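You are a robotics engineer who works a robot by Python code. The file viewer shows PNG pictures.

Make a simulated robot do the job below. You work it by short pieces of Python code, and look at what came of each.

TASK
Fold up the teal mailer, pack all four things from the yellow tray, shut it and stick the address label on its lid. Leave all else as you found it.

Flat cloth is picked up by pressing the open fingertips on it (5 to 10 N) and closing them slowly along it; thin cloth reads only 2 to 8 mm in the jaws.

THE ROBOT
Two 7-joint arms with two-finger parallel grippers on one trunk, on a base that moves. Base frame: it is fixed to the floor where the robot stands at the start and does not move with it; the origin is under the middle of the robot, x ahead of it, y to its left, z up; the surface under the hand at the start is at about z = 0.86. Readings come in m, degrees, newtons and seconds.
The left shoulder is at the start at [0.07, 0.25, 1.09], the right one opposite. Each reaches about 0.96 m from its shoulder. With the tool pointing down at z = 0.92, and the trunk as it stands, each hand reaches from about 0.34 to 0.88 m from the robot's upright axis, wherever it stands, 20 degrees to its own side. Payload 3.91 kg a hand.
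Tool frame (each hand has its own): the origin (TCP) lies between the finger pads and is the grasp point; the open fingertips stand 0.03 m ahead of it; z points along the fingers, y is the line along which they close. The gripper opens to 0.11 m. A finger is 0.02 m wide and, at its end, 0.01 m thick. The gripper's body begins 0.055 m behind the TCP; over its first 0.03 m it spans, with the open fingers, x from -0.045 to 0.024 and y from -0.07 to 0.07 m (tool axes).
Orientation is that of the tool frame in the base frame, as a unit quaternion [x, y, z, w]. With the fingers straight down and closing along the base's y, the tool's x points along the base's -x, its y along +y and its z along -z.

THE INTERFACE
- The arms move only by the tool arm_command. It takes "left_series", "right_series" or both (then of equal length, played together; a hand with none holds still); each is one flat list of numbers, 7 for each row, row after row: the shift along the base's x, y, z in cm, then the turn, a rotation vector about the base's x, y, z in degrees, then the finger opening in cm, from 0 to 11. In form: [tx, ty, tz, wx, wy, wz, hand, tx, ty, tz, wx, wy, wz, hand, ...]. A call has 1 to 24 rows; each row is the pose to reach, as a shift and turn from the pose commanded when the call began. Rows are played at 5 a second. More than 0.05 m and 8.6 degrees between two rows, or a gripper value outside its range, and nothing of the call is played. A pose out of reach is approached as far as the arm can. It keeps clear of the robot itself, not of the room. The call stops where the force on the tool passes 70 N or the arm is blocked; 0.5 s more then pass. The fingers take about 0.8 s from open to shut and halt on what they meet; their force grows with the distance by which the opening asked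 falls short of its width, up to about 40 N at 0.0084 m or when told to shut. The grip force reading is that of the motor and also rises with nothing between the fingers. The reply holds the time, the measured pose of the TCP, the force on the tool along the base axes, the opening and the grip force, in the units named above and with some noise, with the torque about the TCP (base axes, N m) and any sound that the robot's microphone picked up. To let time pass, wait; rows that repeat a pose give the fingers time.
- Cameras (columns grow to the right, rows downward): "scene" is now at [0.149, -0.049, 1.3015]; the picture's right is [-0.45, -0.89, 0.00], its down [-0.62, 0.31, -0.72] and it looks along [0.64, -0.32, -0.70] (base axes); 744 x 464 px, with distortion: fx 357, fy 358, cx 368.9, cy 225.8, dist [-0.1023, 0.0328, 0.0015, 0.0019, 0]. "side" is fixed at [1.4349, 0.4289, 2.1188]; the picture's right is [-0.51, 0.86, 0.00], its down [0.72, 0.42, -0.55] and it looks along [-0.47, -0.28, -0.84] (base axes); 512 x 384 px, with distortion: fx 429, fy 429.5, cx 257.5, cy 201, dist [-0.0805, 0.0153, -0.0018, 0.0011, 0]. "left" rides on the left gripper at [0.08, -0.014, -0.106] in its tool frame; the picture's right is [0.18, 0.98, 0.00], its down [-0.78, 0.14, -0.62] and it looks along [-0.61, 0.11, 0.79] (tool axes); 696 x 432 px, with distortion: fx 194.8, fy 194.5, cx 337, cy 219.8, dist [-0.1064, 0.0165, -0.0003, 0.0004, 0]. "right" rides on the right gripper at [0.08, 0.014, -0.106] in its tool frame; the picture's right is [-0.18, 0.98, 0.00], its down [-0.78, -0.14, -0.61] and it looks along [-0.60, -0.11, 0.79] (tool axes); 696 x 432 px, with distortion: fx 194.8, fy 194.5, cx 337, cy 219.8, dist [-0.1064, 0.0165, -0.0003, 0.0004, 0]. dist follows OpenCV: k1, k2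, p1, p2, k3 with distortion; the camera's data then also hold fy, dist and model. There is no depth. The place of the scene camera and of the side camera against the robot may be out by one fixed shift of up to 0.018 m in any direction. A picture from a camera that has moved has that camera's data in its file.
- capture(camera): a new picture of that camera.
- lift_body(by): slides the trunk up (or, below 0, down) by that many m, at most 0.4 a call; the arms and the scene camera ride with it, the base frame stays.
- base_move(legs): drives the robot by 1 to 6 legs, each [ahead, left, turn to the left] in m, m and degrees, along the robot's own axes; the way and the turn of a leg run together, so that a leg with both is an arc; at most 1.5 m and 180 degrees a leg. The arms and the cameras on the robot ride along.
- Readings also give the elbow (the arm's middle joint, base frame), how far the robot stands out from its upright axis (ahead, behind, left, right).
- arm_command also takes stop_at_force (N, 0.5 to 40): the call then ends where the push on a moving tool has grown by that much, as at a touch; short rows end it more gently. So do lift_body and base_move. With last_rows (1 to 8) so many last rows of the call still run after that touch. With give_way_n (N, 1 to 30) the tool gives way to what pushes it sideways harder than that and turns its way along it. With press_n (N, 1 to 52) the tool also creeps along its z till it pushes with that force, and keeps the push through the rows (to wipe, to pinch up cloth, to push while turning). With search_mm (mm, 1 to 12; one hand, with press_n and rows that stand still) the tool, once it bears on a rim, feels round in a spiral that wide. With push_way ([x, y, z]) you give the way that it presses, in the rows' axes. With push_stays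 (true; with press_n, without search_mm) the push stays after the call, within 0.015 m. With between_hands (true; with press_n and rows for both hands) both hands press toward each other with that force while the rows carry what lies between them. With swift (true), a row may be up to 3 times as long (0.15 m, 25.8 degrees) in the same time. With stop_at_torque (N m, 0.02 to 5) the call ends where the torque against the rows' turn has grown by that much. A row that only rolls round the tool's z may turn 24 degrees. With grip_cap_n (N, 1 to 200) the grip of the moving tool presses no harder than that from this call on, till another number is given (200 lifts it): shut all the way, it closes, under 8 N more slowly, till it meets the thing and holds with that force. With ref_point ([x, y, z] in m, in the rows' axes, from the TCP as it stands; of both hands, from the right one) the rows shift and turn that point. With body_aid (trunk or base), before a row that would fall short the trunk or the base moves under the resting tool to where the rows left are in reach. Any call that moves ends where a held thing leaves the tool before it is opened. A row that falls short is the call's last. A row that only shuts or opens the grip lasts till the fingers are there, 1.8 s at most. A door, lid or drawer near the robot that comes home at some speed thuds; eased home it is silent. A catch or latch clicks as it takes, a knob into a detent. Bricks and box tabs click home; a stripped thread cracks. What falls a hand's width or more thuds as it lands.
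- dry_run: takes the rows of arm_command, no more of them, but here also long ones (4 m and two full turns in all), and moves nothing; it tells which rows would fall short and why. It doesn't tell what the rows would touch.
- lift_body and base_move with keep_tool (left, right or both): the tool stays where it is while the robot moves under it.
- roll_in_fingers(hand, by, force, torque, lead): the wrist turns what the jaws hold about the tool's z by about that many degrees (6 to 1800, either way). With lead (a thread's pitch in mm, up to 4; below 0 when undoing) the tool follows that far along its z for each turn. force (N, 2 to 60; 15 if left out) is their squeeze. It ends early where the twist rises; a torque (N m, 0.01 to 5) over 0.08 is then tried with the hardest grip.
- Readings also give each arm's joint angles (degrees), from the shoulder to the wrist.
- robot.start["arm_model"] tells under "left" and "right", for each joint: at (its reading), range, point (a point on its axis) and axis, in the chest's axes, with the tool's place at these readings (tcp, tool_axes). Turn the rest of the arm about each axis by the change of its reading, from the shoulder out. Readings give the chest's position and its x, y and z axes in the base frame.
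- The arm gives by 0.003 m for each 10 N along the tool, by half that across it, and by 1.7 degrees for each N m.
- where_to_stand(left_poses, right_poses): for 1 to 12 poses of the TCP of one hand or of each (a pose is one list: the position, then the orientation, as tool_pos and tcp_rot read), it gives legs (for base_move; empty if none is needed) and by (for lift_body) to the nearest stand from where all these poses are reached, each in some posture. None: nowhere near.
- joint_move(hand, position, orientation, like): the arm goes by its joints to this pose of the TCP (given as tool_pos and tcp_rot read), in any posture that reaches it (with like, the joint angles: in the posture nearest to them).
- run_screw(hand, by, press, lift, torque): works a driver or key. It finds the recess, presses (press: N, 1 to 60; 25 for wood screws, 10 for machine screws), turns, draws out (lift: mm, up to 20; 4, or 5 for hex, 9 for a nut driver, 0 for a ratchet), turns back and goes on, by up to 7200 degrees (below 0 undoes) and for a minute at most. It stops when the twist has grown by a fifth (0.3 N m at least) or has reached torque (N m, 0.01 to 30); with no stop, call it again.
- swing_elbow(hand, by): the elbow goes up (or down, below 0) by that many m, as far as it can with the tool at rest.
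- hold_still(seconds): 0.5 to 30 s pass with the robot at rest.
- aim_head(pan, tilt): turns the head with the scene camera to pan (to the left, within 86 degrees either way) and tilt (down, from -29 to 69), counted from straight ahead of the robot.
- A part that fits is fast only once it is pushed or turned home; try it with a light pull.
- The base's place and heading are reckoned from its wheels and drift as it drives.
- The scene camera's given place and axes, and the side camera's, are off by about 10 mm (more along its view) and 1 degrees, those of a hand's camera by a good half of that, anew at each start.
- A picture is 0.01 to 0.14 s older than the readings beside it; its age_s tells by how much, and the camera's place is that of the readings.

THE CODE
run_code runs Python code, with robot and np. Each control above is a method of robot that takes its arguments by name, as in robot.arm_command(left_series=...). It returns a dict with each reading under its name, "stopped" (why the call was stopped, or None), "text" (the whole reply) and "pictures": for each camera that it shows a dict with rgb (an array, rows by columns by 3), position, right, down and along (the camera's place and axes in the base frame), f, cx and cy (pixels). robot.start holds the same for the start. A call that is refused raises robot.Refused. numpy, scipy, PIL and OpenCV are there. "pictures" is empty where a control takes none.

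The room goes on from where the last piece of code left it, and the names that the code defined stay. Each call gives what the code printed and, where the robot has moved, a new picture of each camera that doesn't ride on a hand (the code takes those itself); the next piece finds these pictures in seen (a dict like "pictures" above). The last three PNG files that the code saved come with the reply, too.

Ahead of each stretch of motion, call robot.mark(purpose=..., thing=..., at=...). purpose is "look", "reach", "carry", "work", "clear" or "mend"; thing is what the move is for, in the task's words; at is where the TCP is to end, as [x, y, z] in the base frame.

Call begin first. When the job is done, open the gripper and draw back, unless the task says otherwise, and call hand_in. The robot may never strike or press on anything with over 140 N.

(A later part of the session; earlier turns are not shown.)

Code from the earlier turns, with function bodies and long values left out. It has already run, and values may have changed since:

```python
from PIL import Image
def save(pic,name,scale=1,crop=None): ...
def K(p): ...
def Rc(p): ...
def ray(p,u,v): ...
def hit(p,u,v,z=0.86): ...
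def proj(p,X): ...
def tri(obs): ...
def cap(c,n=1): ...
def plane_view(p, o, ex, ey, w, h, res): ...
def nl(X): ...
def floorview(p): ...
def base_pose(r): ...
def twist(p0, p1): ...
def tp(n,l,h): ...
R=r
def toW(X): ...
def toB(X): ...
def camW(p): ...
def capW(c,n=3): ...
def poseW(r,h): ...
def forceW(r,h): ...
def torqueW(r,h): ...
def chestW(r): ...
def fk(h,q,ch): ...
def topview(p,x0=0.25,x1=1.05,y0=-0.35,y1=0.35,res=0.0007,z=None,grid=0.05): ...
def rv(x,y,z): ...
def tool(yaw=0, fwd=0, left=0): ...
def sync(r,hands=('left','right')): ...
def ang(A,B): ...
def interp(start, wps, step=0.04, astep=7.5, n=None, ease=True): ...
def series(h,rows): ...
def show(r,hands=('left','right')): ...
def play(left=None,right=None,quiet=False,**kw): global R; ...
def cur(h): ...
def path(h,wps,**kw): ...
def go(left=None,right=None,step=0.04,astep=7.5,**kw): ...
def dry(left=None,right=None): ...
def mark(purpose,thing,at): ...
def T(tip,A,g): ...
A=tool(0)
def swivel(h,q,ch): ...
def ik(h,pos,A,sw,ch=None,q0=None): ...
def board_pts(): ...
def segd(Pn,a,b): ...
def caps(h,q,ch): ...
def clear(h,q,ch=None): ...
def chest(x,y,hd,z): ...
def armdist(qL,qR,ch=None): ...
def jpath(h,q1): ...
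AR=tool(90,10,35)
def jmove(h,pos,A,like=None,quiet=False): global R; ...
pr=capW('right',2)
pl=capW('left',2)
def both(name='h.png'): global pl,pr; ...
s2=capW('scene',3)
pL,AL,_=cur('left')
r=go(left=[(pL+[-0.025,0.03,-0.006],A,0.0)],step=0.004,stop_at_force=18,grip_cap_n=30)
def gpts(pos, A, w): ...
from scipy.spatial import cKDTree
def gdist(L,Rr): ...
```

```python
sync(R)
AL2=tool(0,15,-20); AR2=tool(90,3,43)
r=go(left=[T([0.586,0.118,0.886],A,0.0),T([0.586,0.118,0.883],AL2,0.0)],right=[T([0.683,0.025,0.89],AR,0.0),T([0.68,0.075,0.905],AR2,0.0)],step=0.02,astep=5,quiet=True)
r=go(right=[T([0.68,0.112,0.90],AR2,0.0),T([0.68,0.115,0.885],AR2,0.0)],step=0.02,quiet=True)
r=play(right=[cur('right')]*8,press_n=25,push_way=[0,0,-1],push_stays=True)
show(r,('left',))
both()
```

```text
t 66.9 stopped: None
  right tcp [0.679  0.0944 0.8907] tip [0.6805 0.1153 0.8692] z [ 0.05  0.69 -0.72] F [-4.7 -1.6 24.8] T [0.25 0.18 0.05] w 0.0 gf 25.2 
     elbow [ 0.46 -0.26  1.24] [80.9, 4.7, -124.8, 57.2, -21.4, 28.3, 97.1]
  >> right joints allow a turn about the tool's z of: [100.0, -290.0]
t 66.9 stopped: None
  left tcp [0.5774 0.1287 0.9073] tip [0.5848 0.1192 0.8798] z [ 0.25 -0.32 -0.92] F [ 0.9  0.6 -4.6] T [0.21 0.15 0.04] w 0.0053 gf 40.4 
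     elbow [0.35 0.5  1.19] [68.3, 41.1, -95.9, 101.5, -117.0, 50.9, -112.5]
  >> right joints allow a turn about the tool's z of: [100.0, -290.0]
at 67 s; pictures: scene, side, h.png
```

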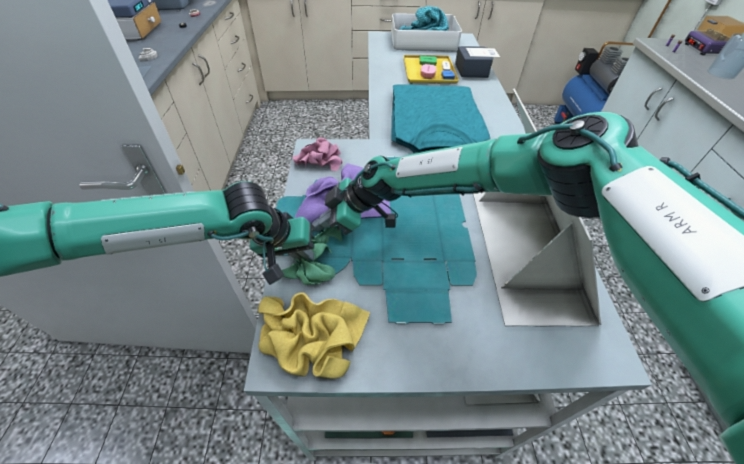

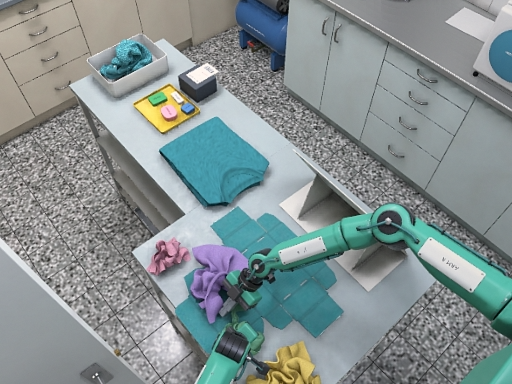

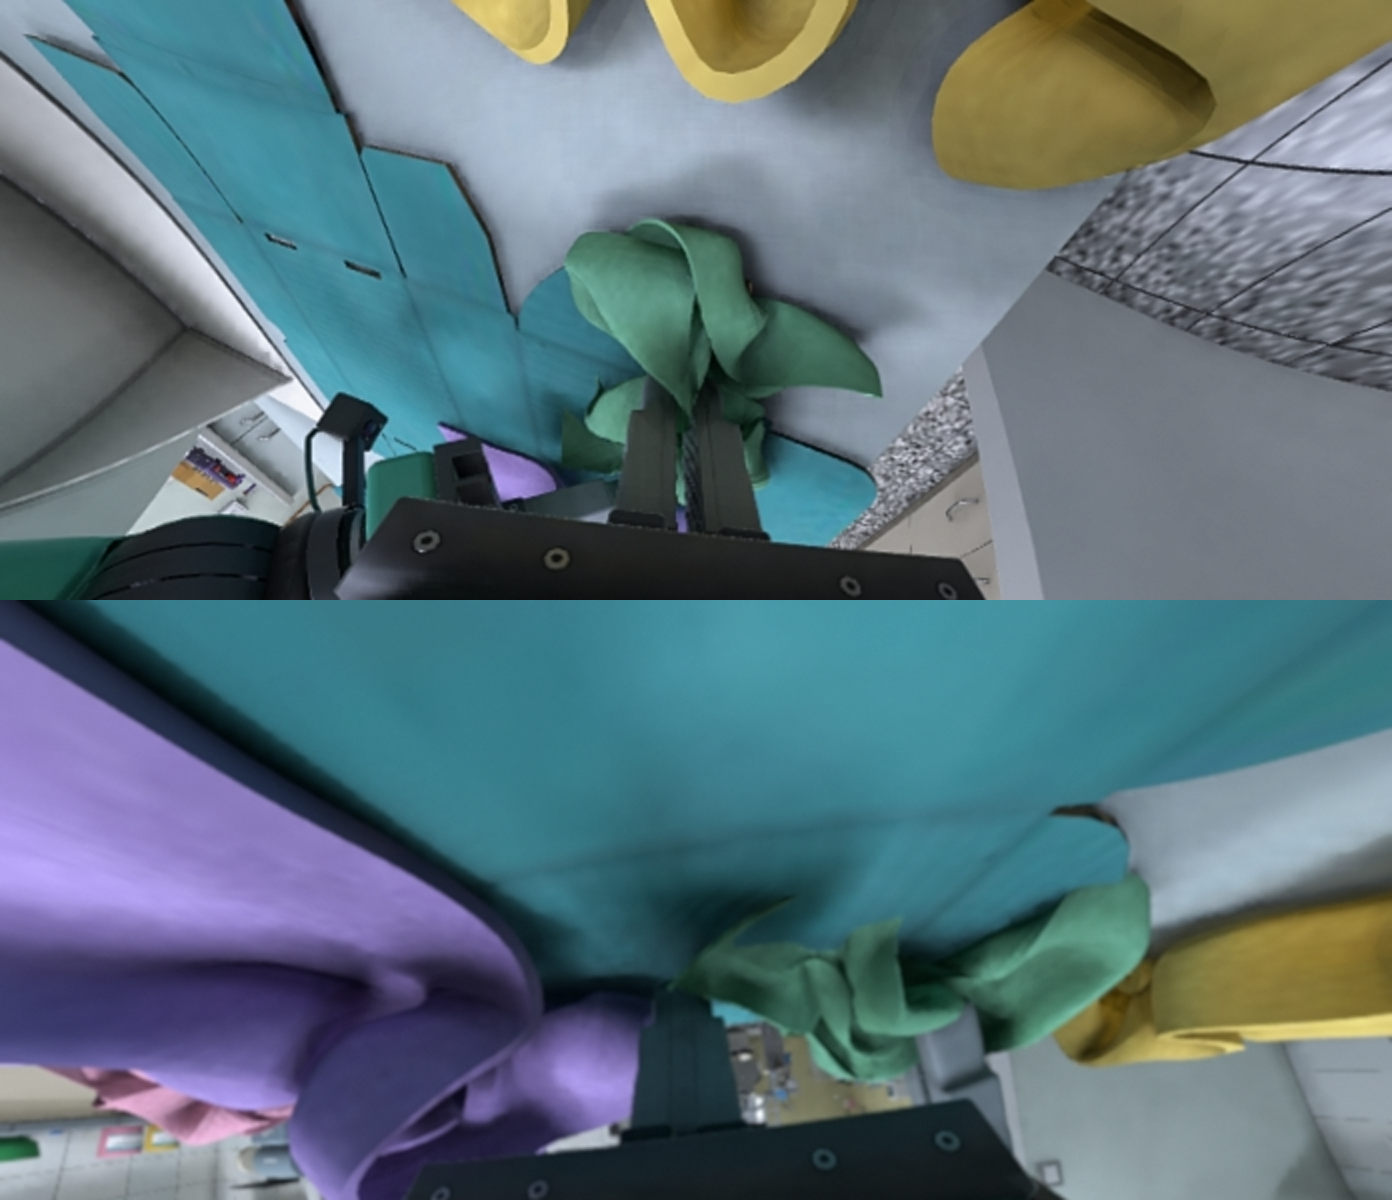

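```python
print(clear('right',R['right_joint angles']),swivel('right',R['right_joint angles'],chestW(R)))
sync(R,('left',)); pL,AL,_=cur('left')
r=go(left=[(pL+[-0.008,0.004,0.04],AL2,0.0)],step=0.004,stop_at_force=22)
show(r,('right',))
both()
```

```text
(array([0.042, 0.046, 0.243, 0.301, 0.242]), np.float64(0.342)) 28.67275009476179
t 70.6 stopped: stopped in row 12 (left hand): the force on the tool changed by as much as was asked; the commanded pose now lies on the row's line, as far along as the tool got
  left tcp [0.5758 0.1316 0.9311] tip [0.5836 0.1218 0.9038] z [ 0.26 -0.33 -0.91] F [  8.4   0.1 -15.3] T [ 0.25 -0.02  0.17] w 0.0054 gf 40.2 
     elbow [0.35 0.51 1.2 ] [69.5, 42.9, -94.9, 104.6, -117.2, 52.1, -111.7]
  >> left joints allow a turn about the tool's z of: [80.0, -340.0]
  >> stopped in row 12 (left hand): the force on the tool changed by as much as was asked; the commanded pose now lies on the row's line, as far along as the tool got
t 70.6 stopped: stopped in row 12 (left hand): the force on the tool changed by as much as was asked; the commanded pose now lies on the row's line, as far along as the tool got
  right tcp [0.6764 0.0951 0.9   ] tip [0.6776 0.1159 0.8785] z [ 0.04  0.7  -0.72] F [-8.3 -1.6 21.6] T [0.3  0.3  0.09] w 0.0 gf 25.0 
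     elbow [ 0.46 -0.27  1.25] [82.1, 5.1, -125.0, 58.8, -21.3, 28.3, 98.0]
  >> left joints allow a turn about the tool's z of: [80.0, -340.0]
  >> stopped in row 12 (left hand): the force on the tool changed by as much as was asked; the commanded pose now lies on the row's line, as far along as the tool got
at 71 s; pictures: scene, side, h.png
```

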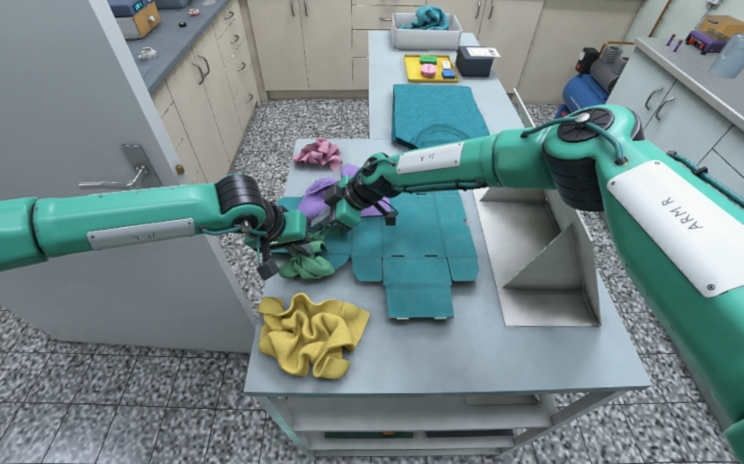

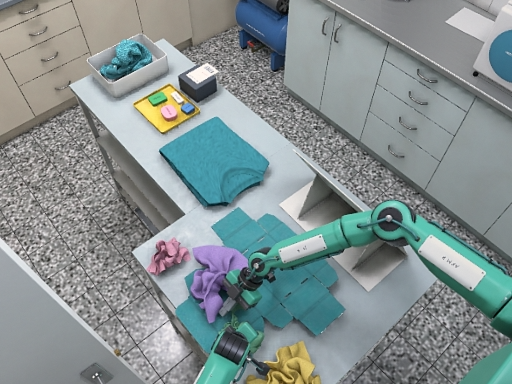

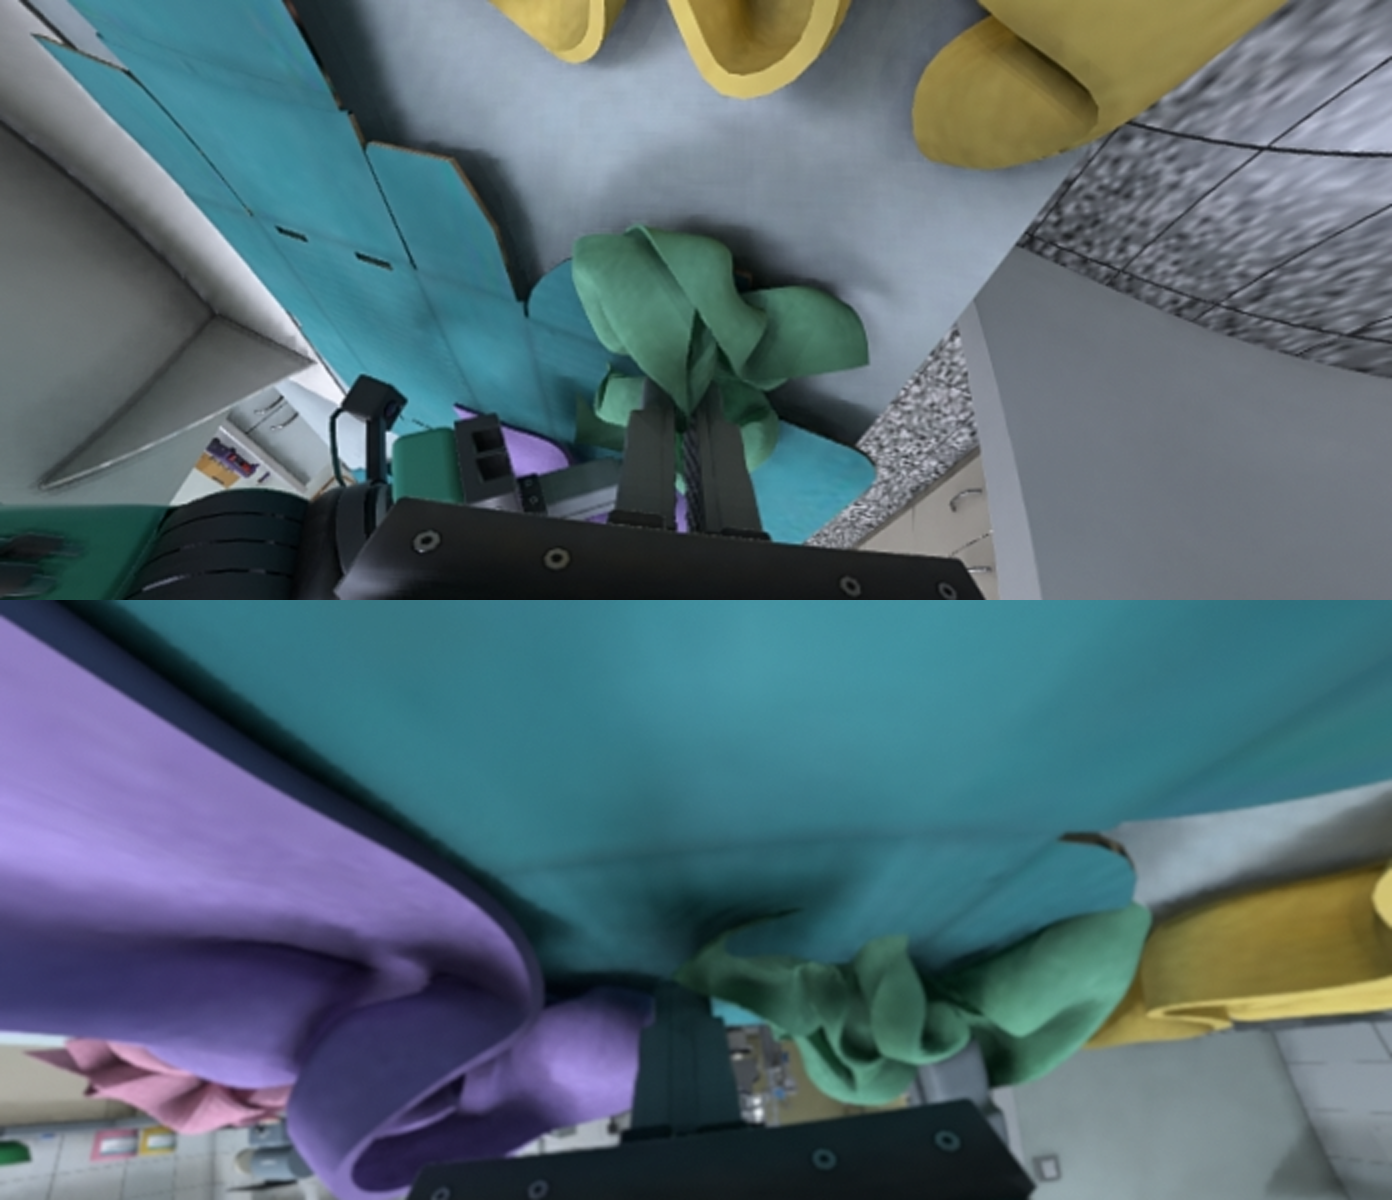

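```python
sync(R)
r=go(left=[T([0.587,0.119,0.880],AL2,0.0)],step=0.012,quiet=True)
mark('clear','green cloth',[0.62,0.13,1.0])
p_,A_,_=cur('left')
r=play(left=[(p_,A_,0.025),(p_,A_,0.05),(p_,A_,0.055)],quiet=True)
sync(R,('right',))
r=go(left=[T([0.58,0.13,0.92],AL2,0.055),T([0.62,0.13,0.98],tool(0,12,-8),0.08)],right=[T([0.675,0.10,0.90],AR2,0.0),T([0.62,-0.05,0.94],AR,0.0)],step=0.03)
print(clear('right',R['right_joint angles']),swivel('right',R['right_joint angles'],chestW(R)))
both()
s2=capW('scene',3); save(s2,'s.png',4,crop=(230,130,500,400))
```

```text
t 80.5 stopped: None
  left tcp [0.6115 0.1344 1.014 ] tip [0.6175 0.1297 0.985 ] z [ 0.2  -0.16 -0.97] F [ 0.7 -0.6  1. ] T [-0.    0.01  0.  ] w 0.0798 gf 0.0 
     elbow [0.38 0.48 1.25] [79.9, 38.3, -93.1, 101.1, -106.7, 69.0, -115.0]
  right tcp [ 0.6164 -0.0678  0.9523] tip [ 0.6212 -0.051   0.9279] z [ 0.16  0.56 -0.81] F [-0.6  0.6 -0.3] T [0.02 0.01 0.  ] w 0.0 gf 25.5 
     elbow [ 0.44 -0.38  1.38] [103.3, 20.9, -143.5, 93.6, -26.1, 10.5, 103.4]
  >> left joints allow a turn about the tool's z of: [60.0, -330.0]
  >> right joints allow a turn about the tool's z of: [80.0, -310.0]
(array([0.174, 0.034, 0.089, 0.175, 0.122]), np.float64(0.499)) 46.32843401560713
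at 81 s; pictures: scene, side, h.png, s.png
```

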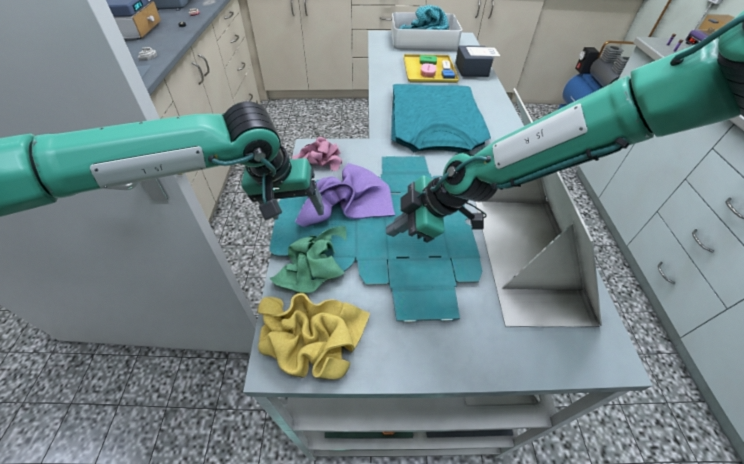

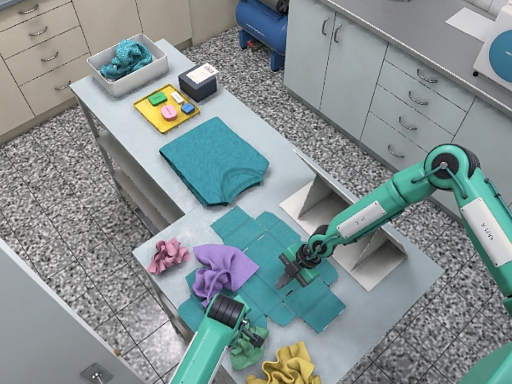

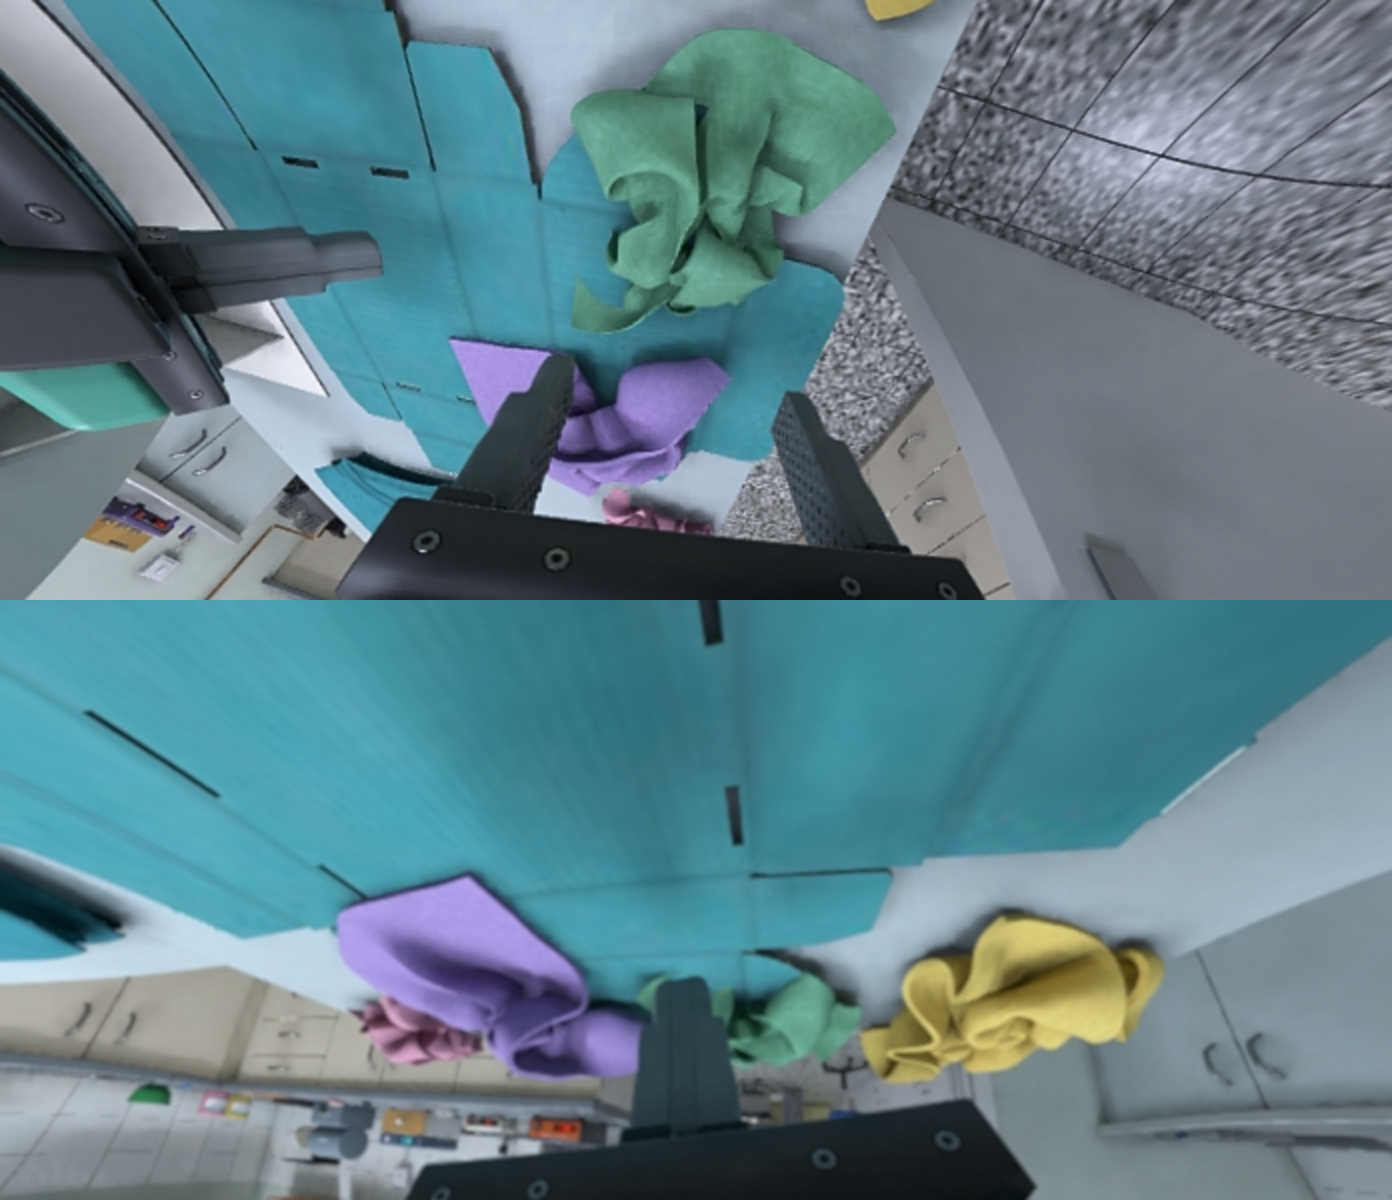

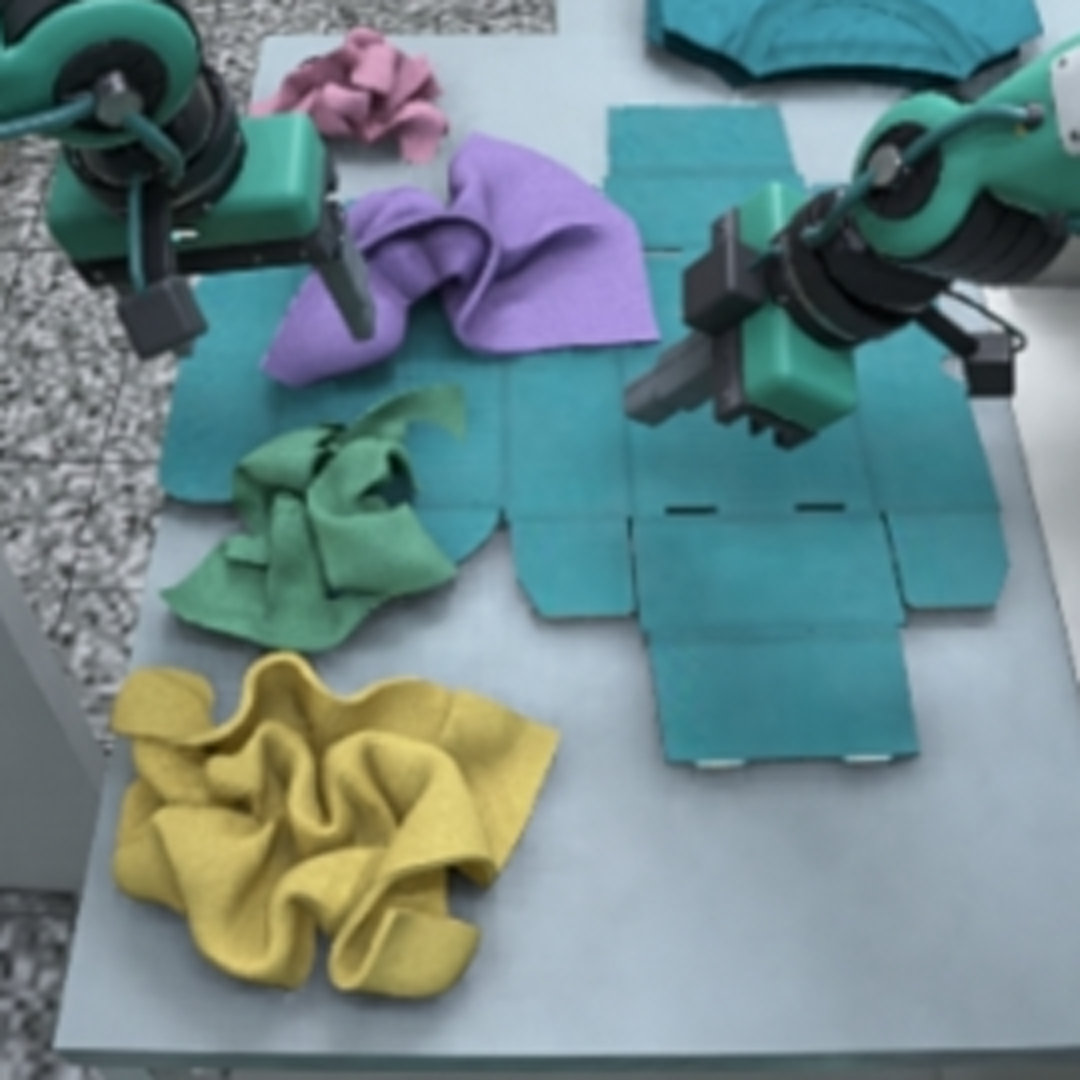

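```python
pl=capW('left',10)
save(pl,'a.png',7,crop=(260,5,460,185))
Image.fromarray(topview(pl,x0=0.48,x1=0.92,y0=-0.12,y1=0.26,res=0.0004,z=0.865)).save('b.png')
```

```text
at 81 s; pictures: a.png, b.png
```

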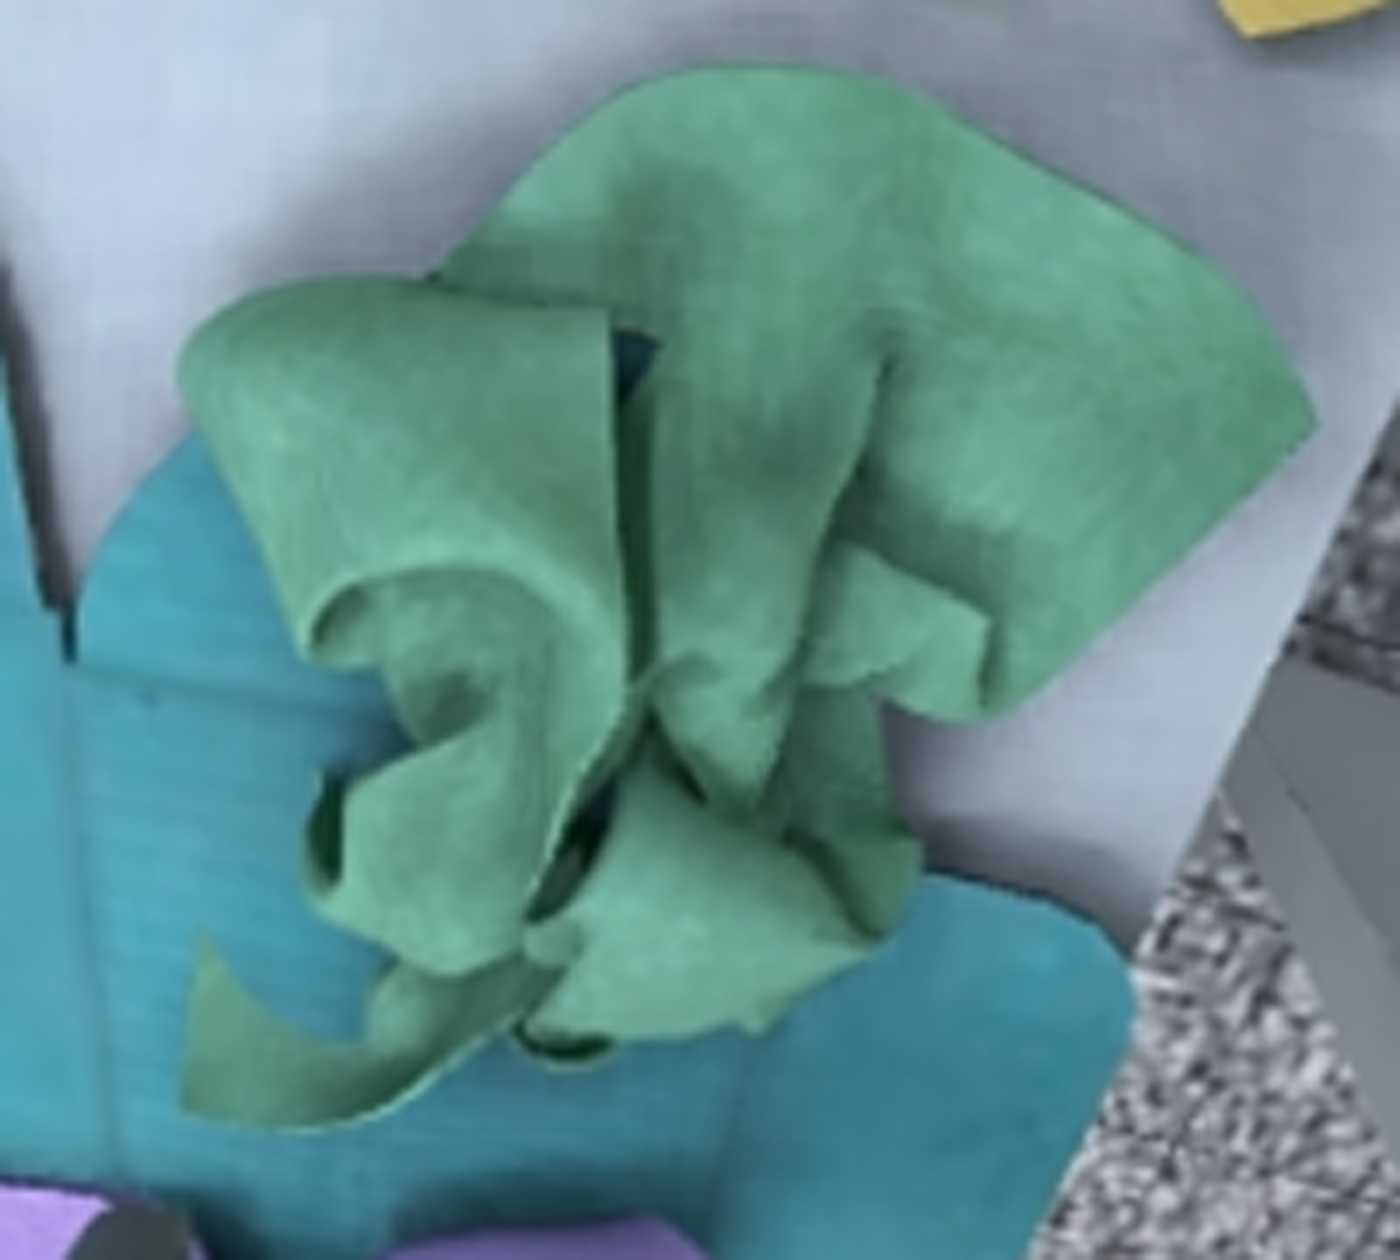

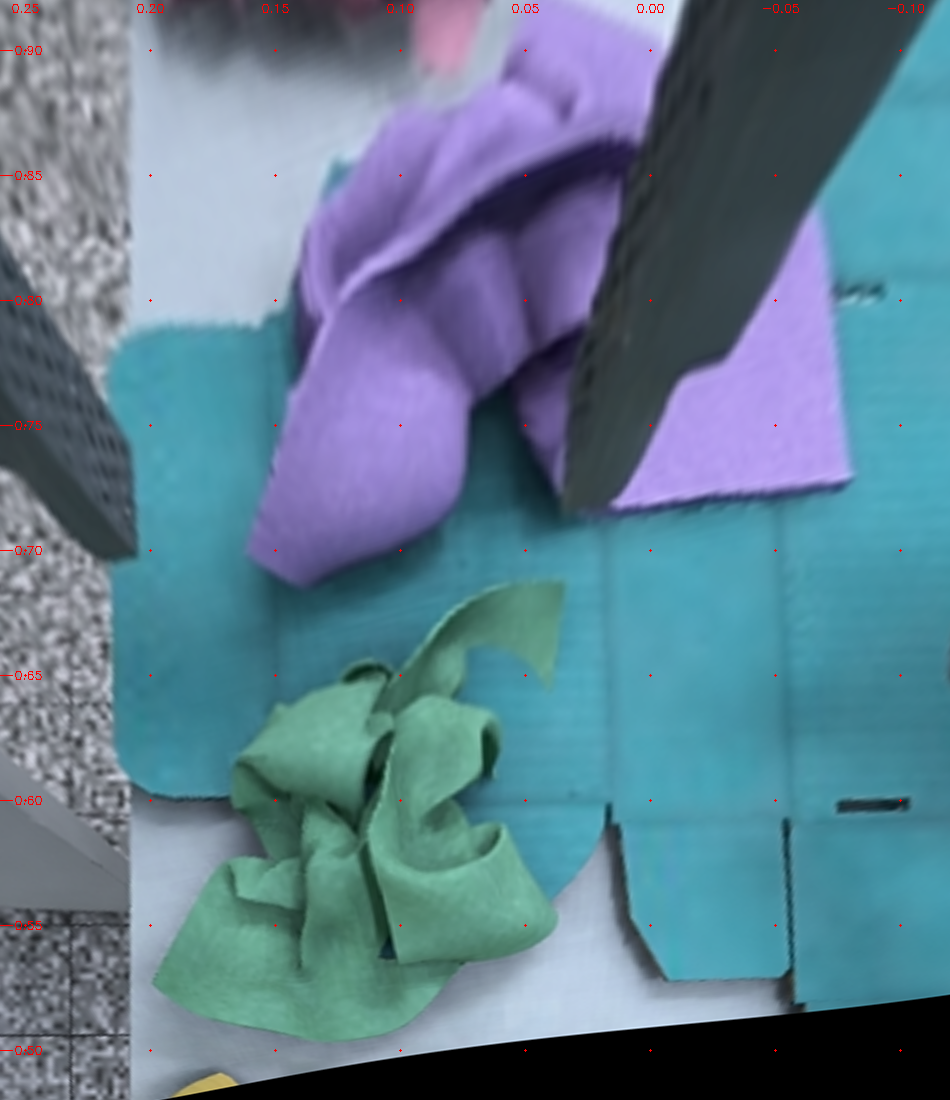

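```python
mark('mend','green cloth caught in the mailer lid',[0.54,0.168,0.888])
r=go(left=[T([0.56,0.16,0.94],A,0.05),T([0.54,0.168,0.885],A,0.04)],right=[T([0.68,-0.012,0.885],AR,0.0)],step=0.03,quiet=True)
r=play(right=[cur('right')]*8,press_n=25,push_way=[0,0,-1],push_stays=True)
r=go(left=[T([0.54,0.168,0.855],A,0.04)],step=0.004,stop_at_force=5)
both()
```

```text
t 84.2 stopped: None
  right tcp [ 0.6763 -0.0299  0.8931] tip [ 0.6813 -0.0129  0.8689] z [ 0.16  0.57 -0.81] F [-2.9 -2.1 24.8] T [0.18 0.05 0.01] w 0.0 gf 25.2 
     elbow [ 0.46 -0.34  1.3 ] [90.6, 14.7, -136.6, 73.3, -25.0, 17.7, 99.0]
  >> right joints allow a turn about the tool's z of: [90.0, -300.0]
t 86.3 stopped: None
  left tcp [0.5357 0.1671 0.892 ] tip [0.5356 0.1665 0.862 ] z [-0.   -0.02 -1.  ] F [-0.5  0.3  4.2] T [ 0.08 -0.03 -0.01] w 0.0399 gf 0.1 
     elbow [0.38 0.48 1.21] [72.6, 38.1, -101.3, 100.0, -107.7, 70.3, -114.1]
  >> left joints allow a turn about the tool's z of: [60.0, -330.0]
at 86 s; pictures: scene, side, h.png
```

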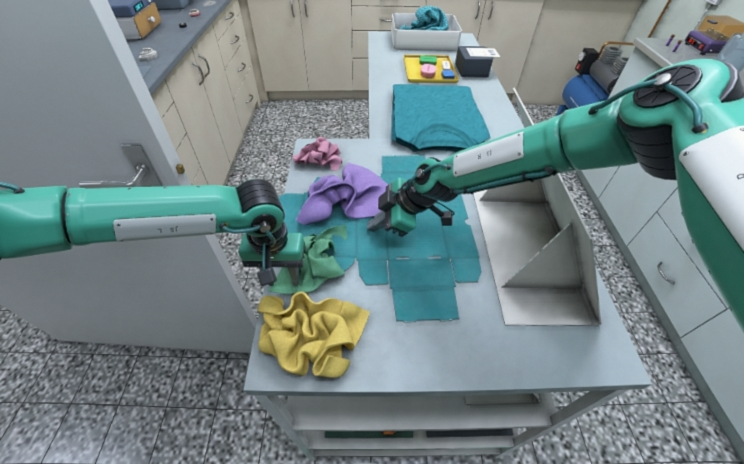

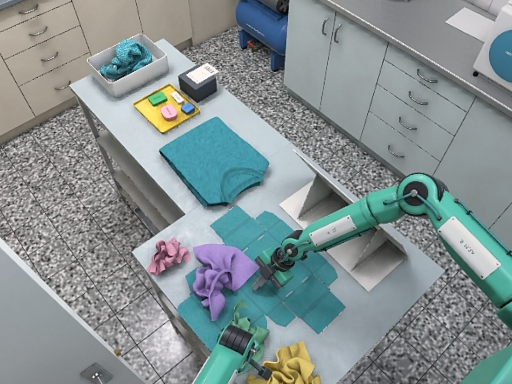

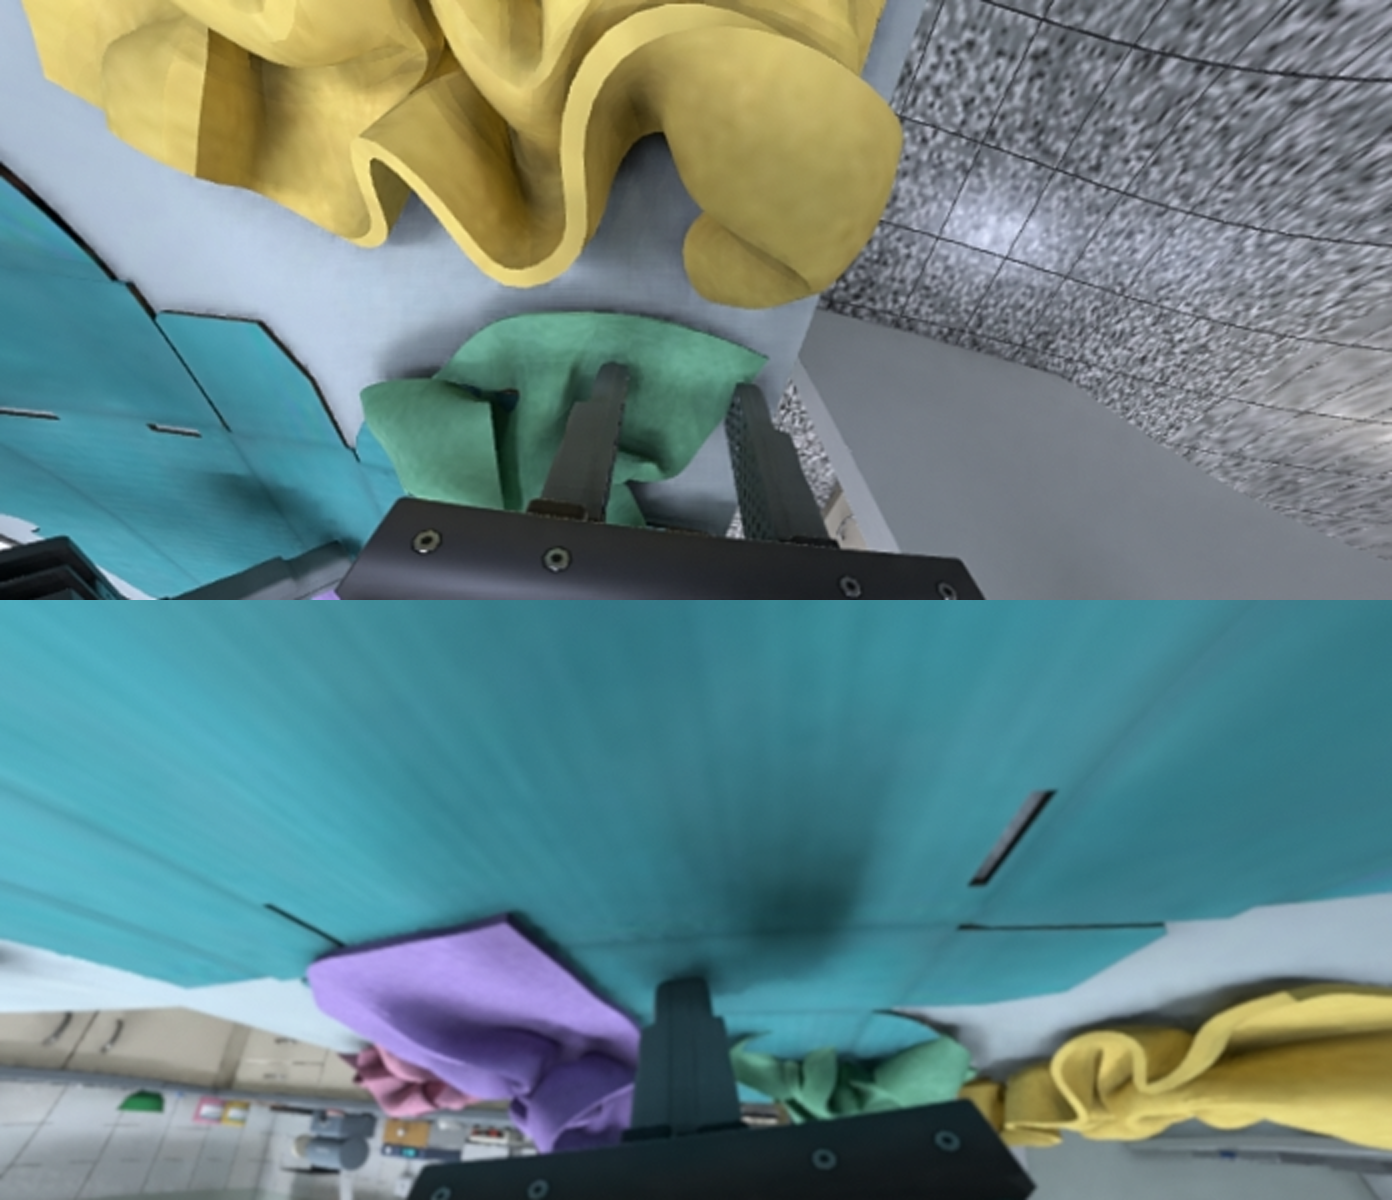

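```python
p_,A_,_=cur('left')
r=play(left=[(p_,A_,w) for w in (0.032,0.024,0.016,0.008,0.0,0.0)],press_n=5,grip_cap_n=200)
p_,A_,_=cur('left')
r=go(left=[(p_+[-0.002,0.006,0.008],A,0.0)],step=0.005,quiet=True)
p_,A_,_=cur('left')
r=go(left=[(p_+[-0.035,0.07,0.0],A,0.0)],step=0.005,stop_at_force=15)
show(r,('right',))
both()
```

```text
t 92.8 stopped: None
  left tcp [0.5362 0.167  0.8919] tip [0.5361 0.1664 0.8619] z [-0.   -0.02 -1.  ] F [0.9 1.8 5.9] T [ 0.03 -0.01  0.  ] w 0.0 gf 30.7 
     elbow [0.38 0.48 1.21] [72.6, 38.0, -101.2, 99.9, -107.7, 70.3, -114.0]
  >> left joints allow a turn about the tool's z of: [60.0, -330.0]
t 98.4 stopped: None
  left tcp [0.4997 0.2432 0.8979] tip [0.4997 0.2431 0.8679] z [ 0. -0. -1.] F [ 0.1 -0.2 -0.8] T [0.03 0.02 0.03] w 0.0 gf 30.7 
     elbow [0.33 0.54 1.22] [72.6, 49.7, -102.5, 108.1, -109.8, 69.6, -116.9]
  >> left joints allow a turn about the tool's z of: [60.0, -300.0]
t 98.4 stopped: None
  right tcp [ 0.6764 -0.0297  0.8931] tip [ 0.6813 -0.0128  0.8689] z [ 0.16  0.57 -0.81] F [-2.4 -2.1 24.9] T [0.14 0.03 0.02] w 0.0 gf 25.2 
     elbow [ 0.46 -0.34  1.3 ] [90.6, 14.7, -136.6, 73.3, -25.0, 17.8, 99.0]
  >> left joints allow a turn about the tool's z of: [60.0, -300.0]
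at 98 s; pictures: scene, side, h.png
```

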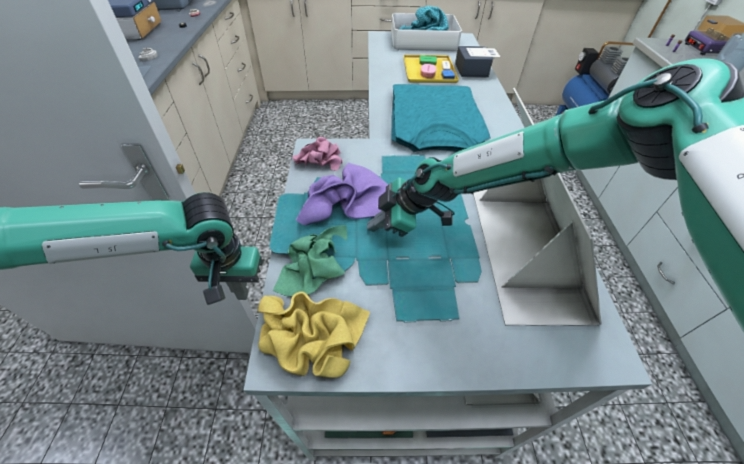

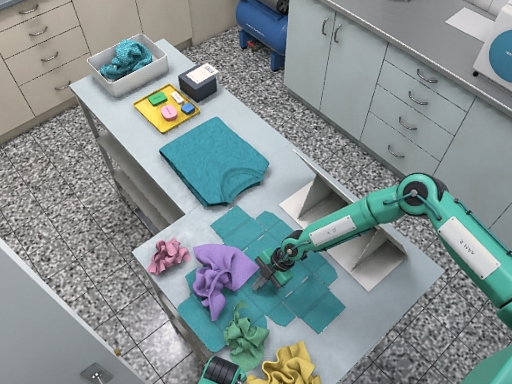

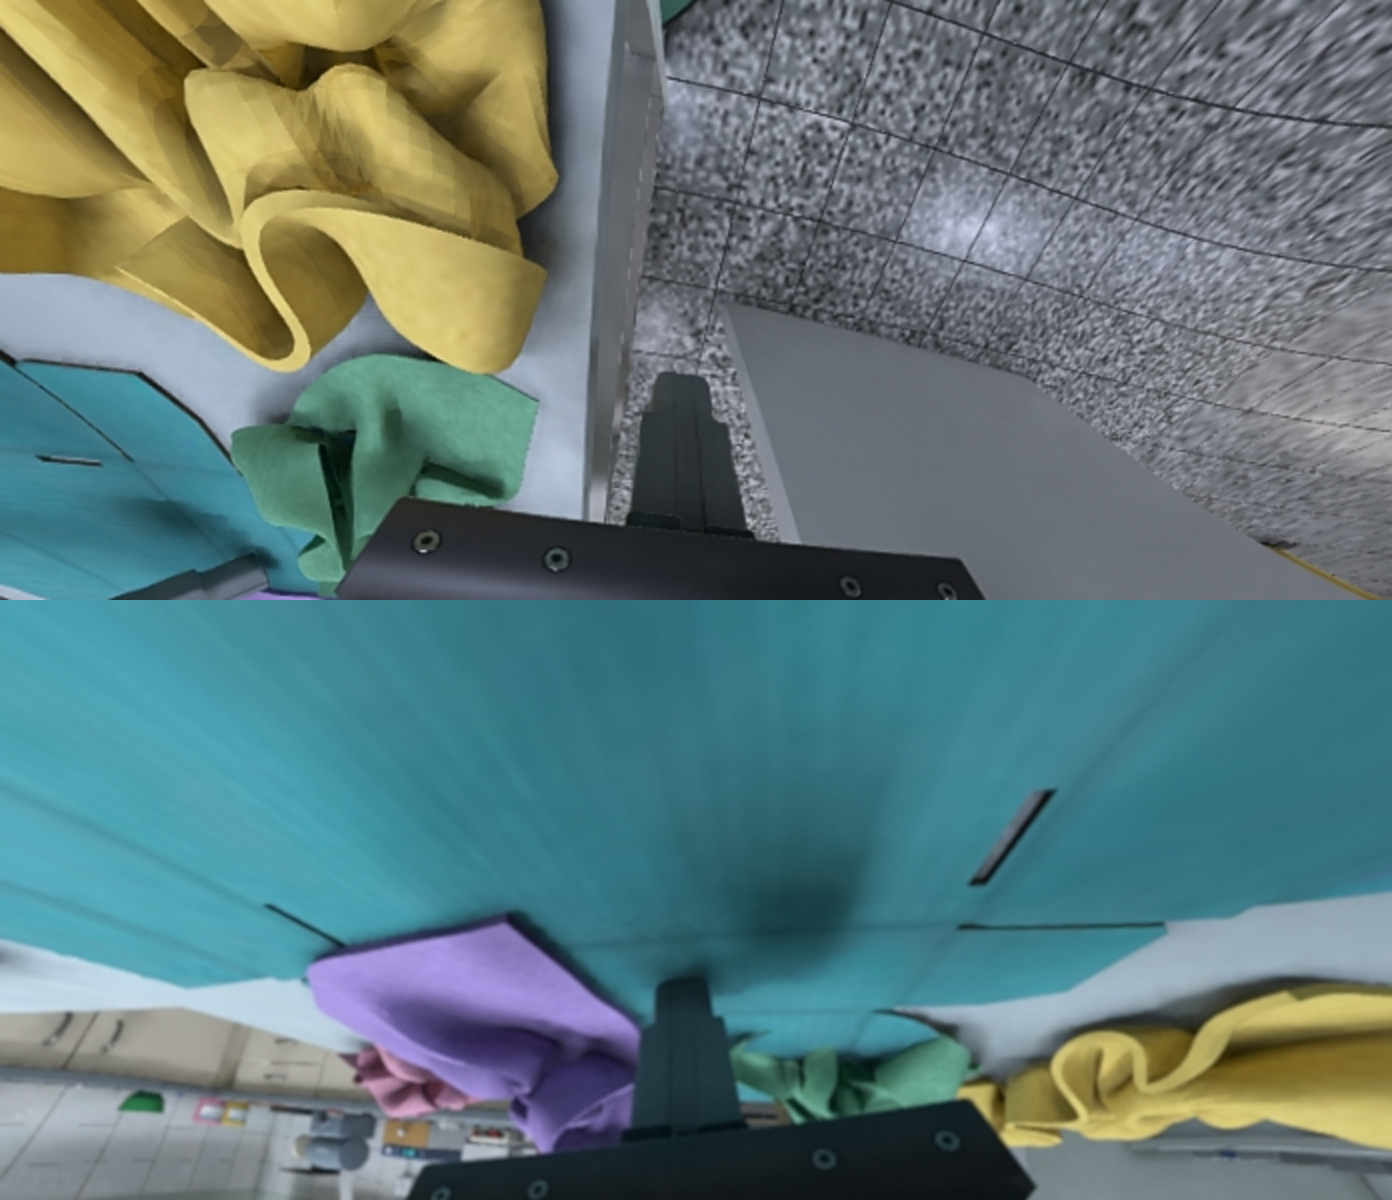

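```python
sync(R,('left',))
s2=capW('scene',8); pl=capW('left',4)
Image.fromarray(np.hstack([topview(x,x0=0.46,x1=0.74,y0=-0.04,y1=0.26,res=0.0004,z=0.868) for x in (s2,pl)])).save('a.png')
```

```text
at 98 s; pictures: a.png
```

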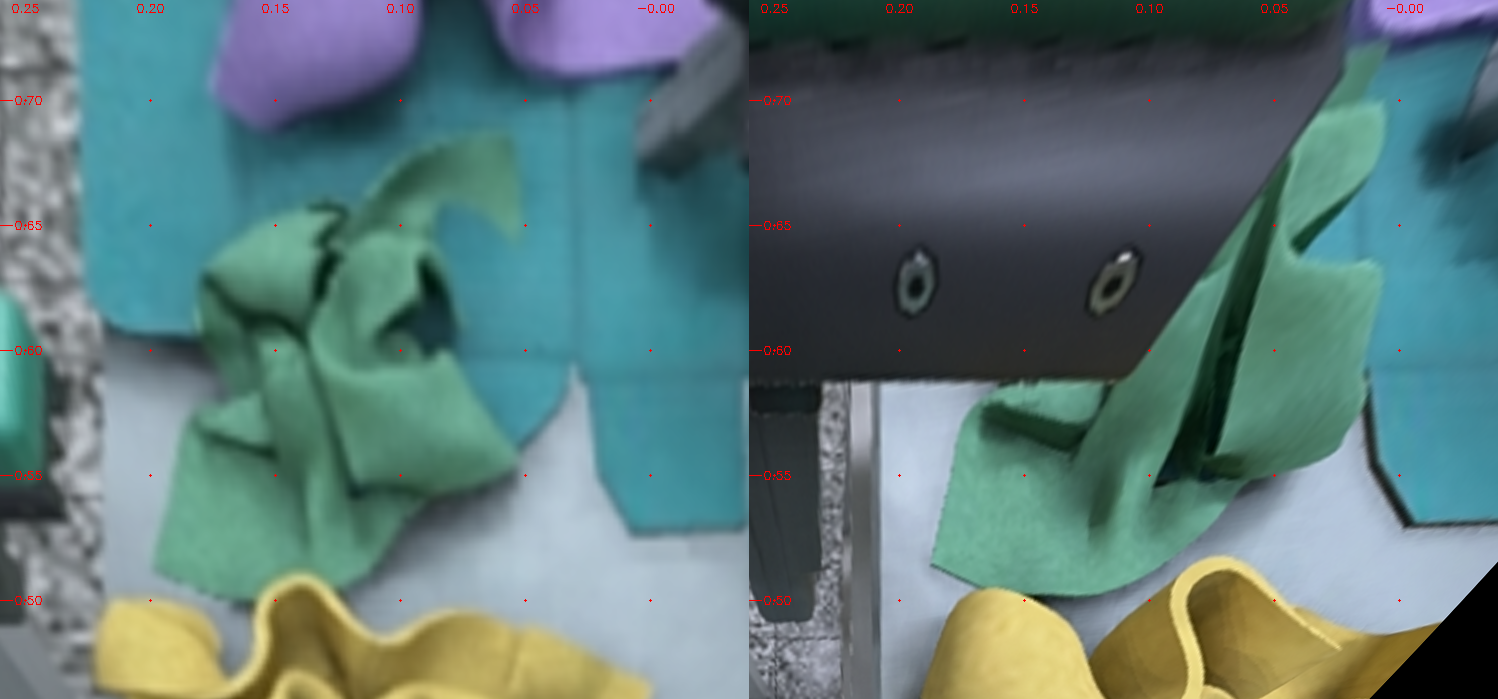

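```python
r=go(left=[T([0.52,0.245,0.90],A,0.02),T([0.555,0.19,0.915],A,0.06),T([0.555,0.138,0.90],A,0.062)],step=0.025,quiet=True)
sync(R,('left',))
r=go(left=[T([0.555,0.138,0.866],A,0.062)],step=0.005,stop_at_force=5)
p_,A_,_=cur('left')
r=play(left=[(p_,A_,w) for w in (0.045,0.03,0.015,0.0)])
both()
```

```text
t 102.6 stopped: stopped in row 8 (left hand): the force on the tool changed by as much as was asked; the commanded pose now lies on the row's line, as far along as the tool got
  left tcp [0.5554 0.1366 0.9036] tip [0.5554 0.1365 0.8736] z [ 0. -0. -1.] F [-1.  -0.3  3.8] T [-0.07 -0.    0.01] w 0.0611 gf 0.4 
     elbow [0.4  0.45 1.21] [73.8, 33.3, -100.3, 96.4, -106.4, 72.6, -113.3]
  >> left joints allow a turn about the tool's z of: [60.0, -320.0]
  >> stopped in row 8 (left hand): the force on the tool changed by as much as was asked; the commanded pose now lies on the row's line, as far along as the tool got
t 105.3 stopped: None
  left tcp [0.5553 0.1371 0.9037] tip [0.5555 0.137  0.8737] z [ 0. -0. -1.] F [ 2.1 -1.9  2. ] T [-0.02 -0.01 -0.04] w 0.0024 gf 38.8 
     elbow [0.4  0.45 1.21] [73.8, 33.4, -100.3, 96.6, -106.6, 72.5, -113.1]
  >> left joints allow a turn about the tool's z of: [60.0, -320.0]
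at 106 s; pictures: scene, side, h.png
```

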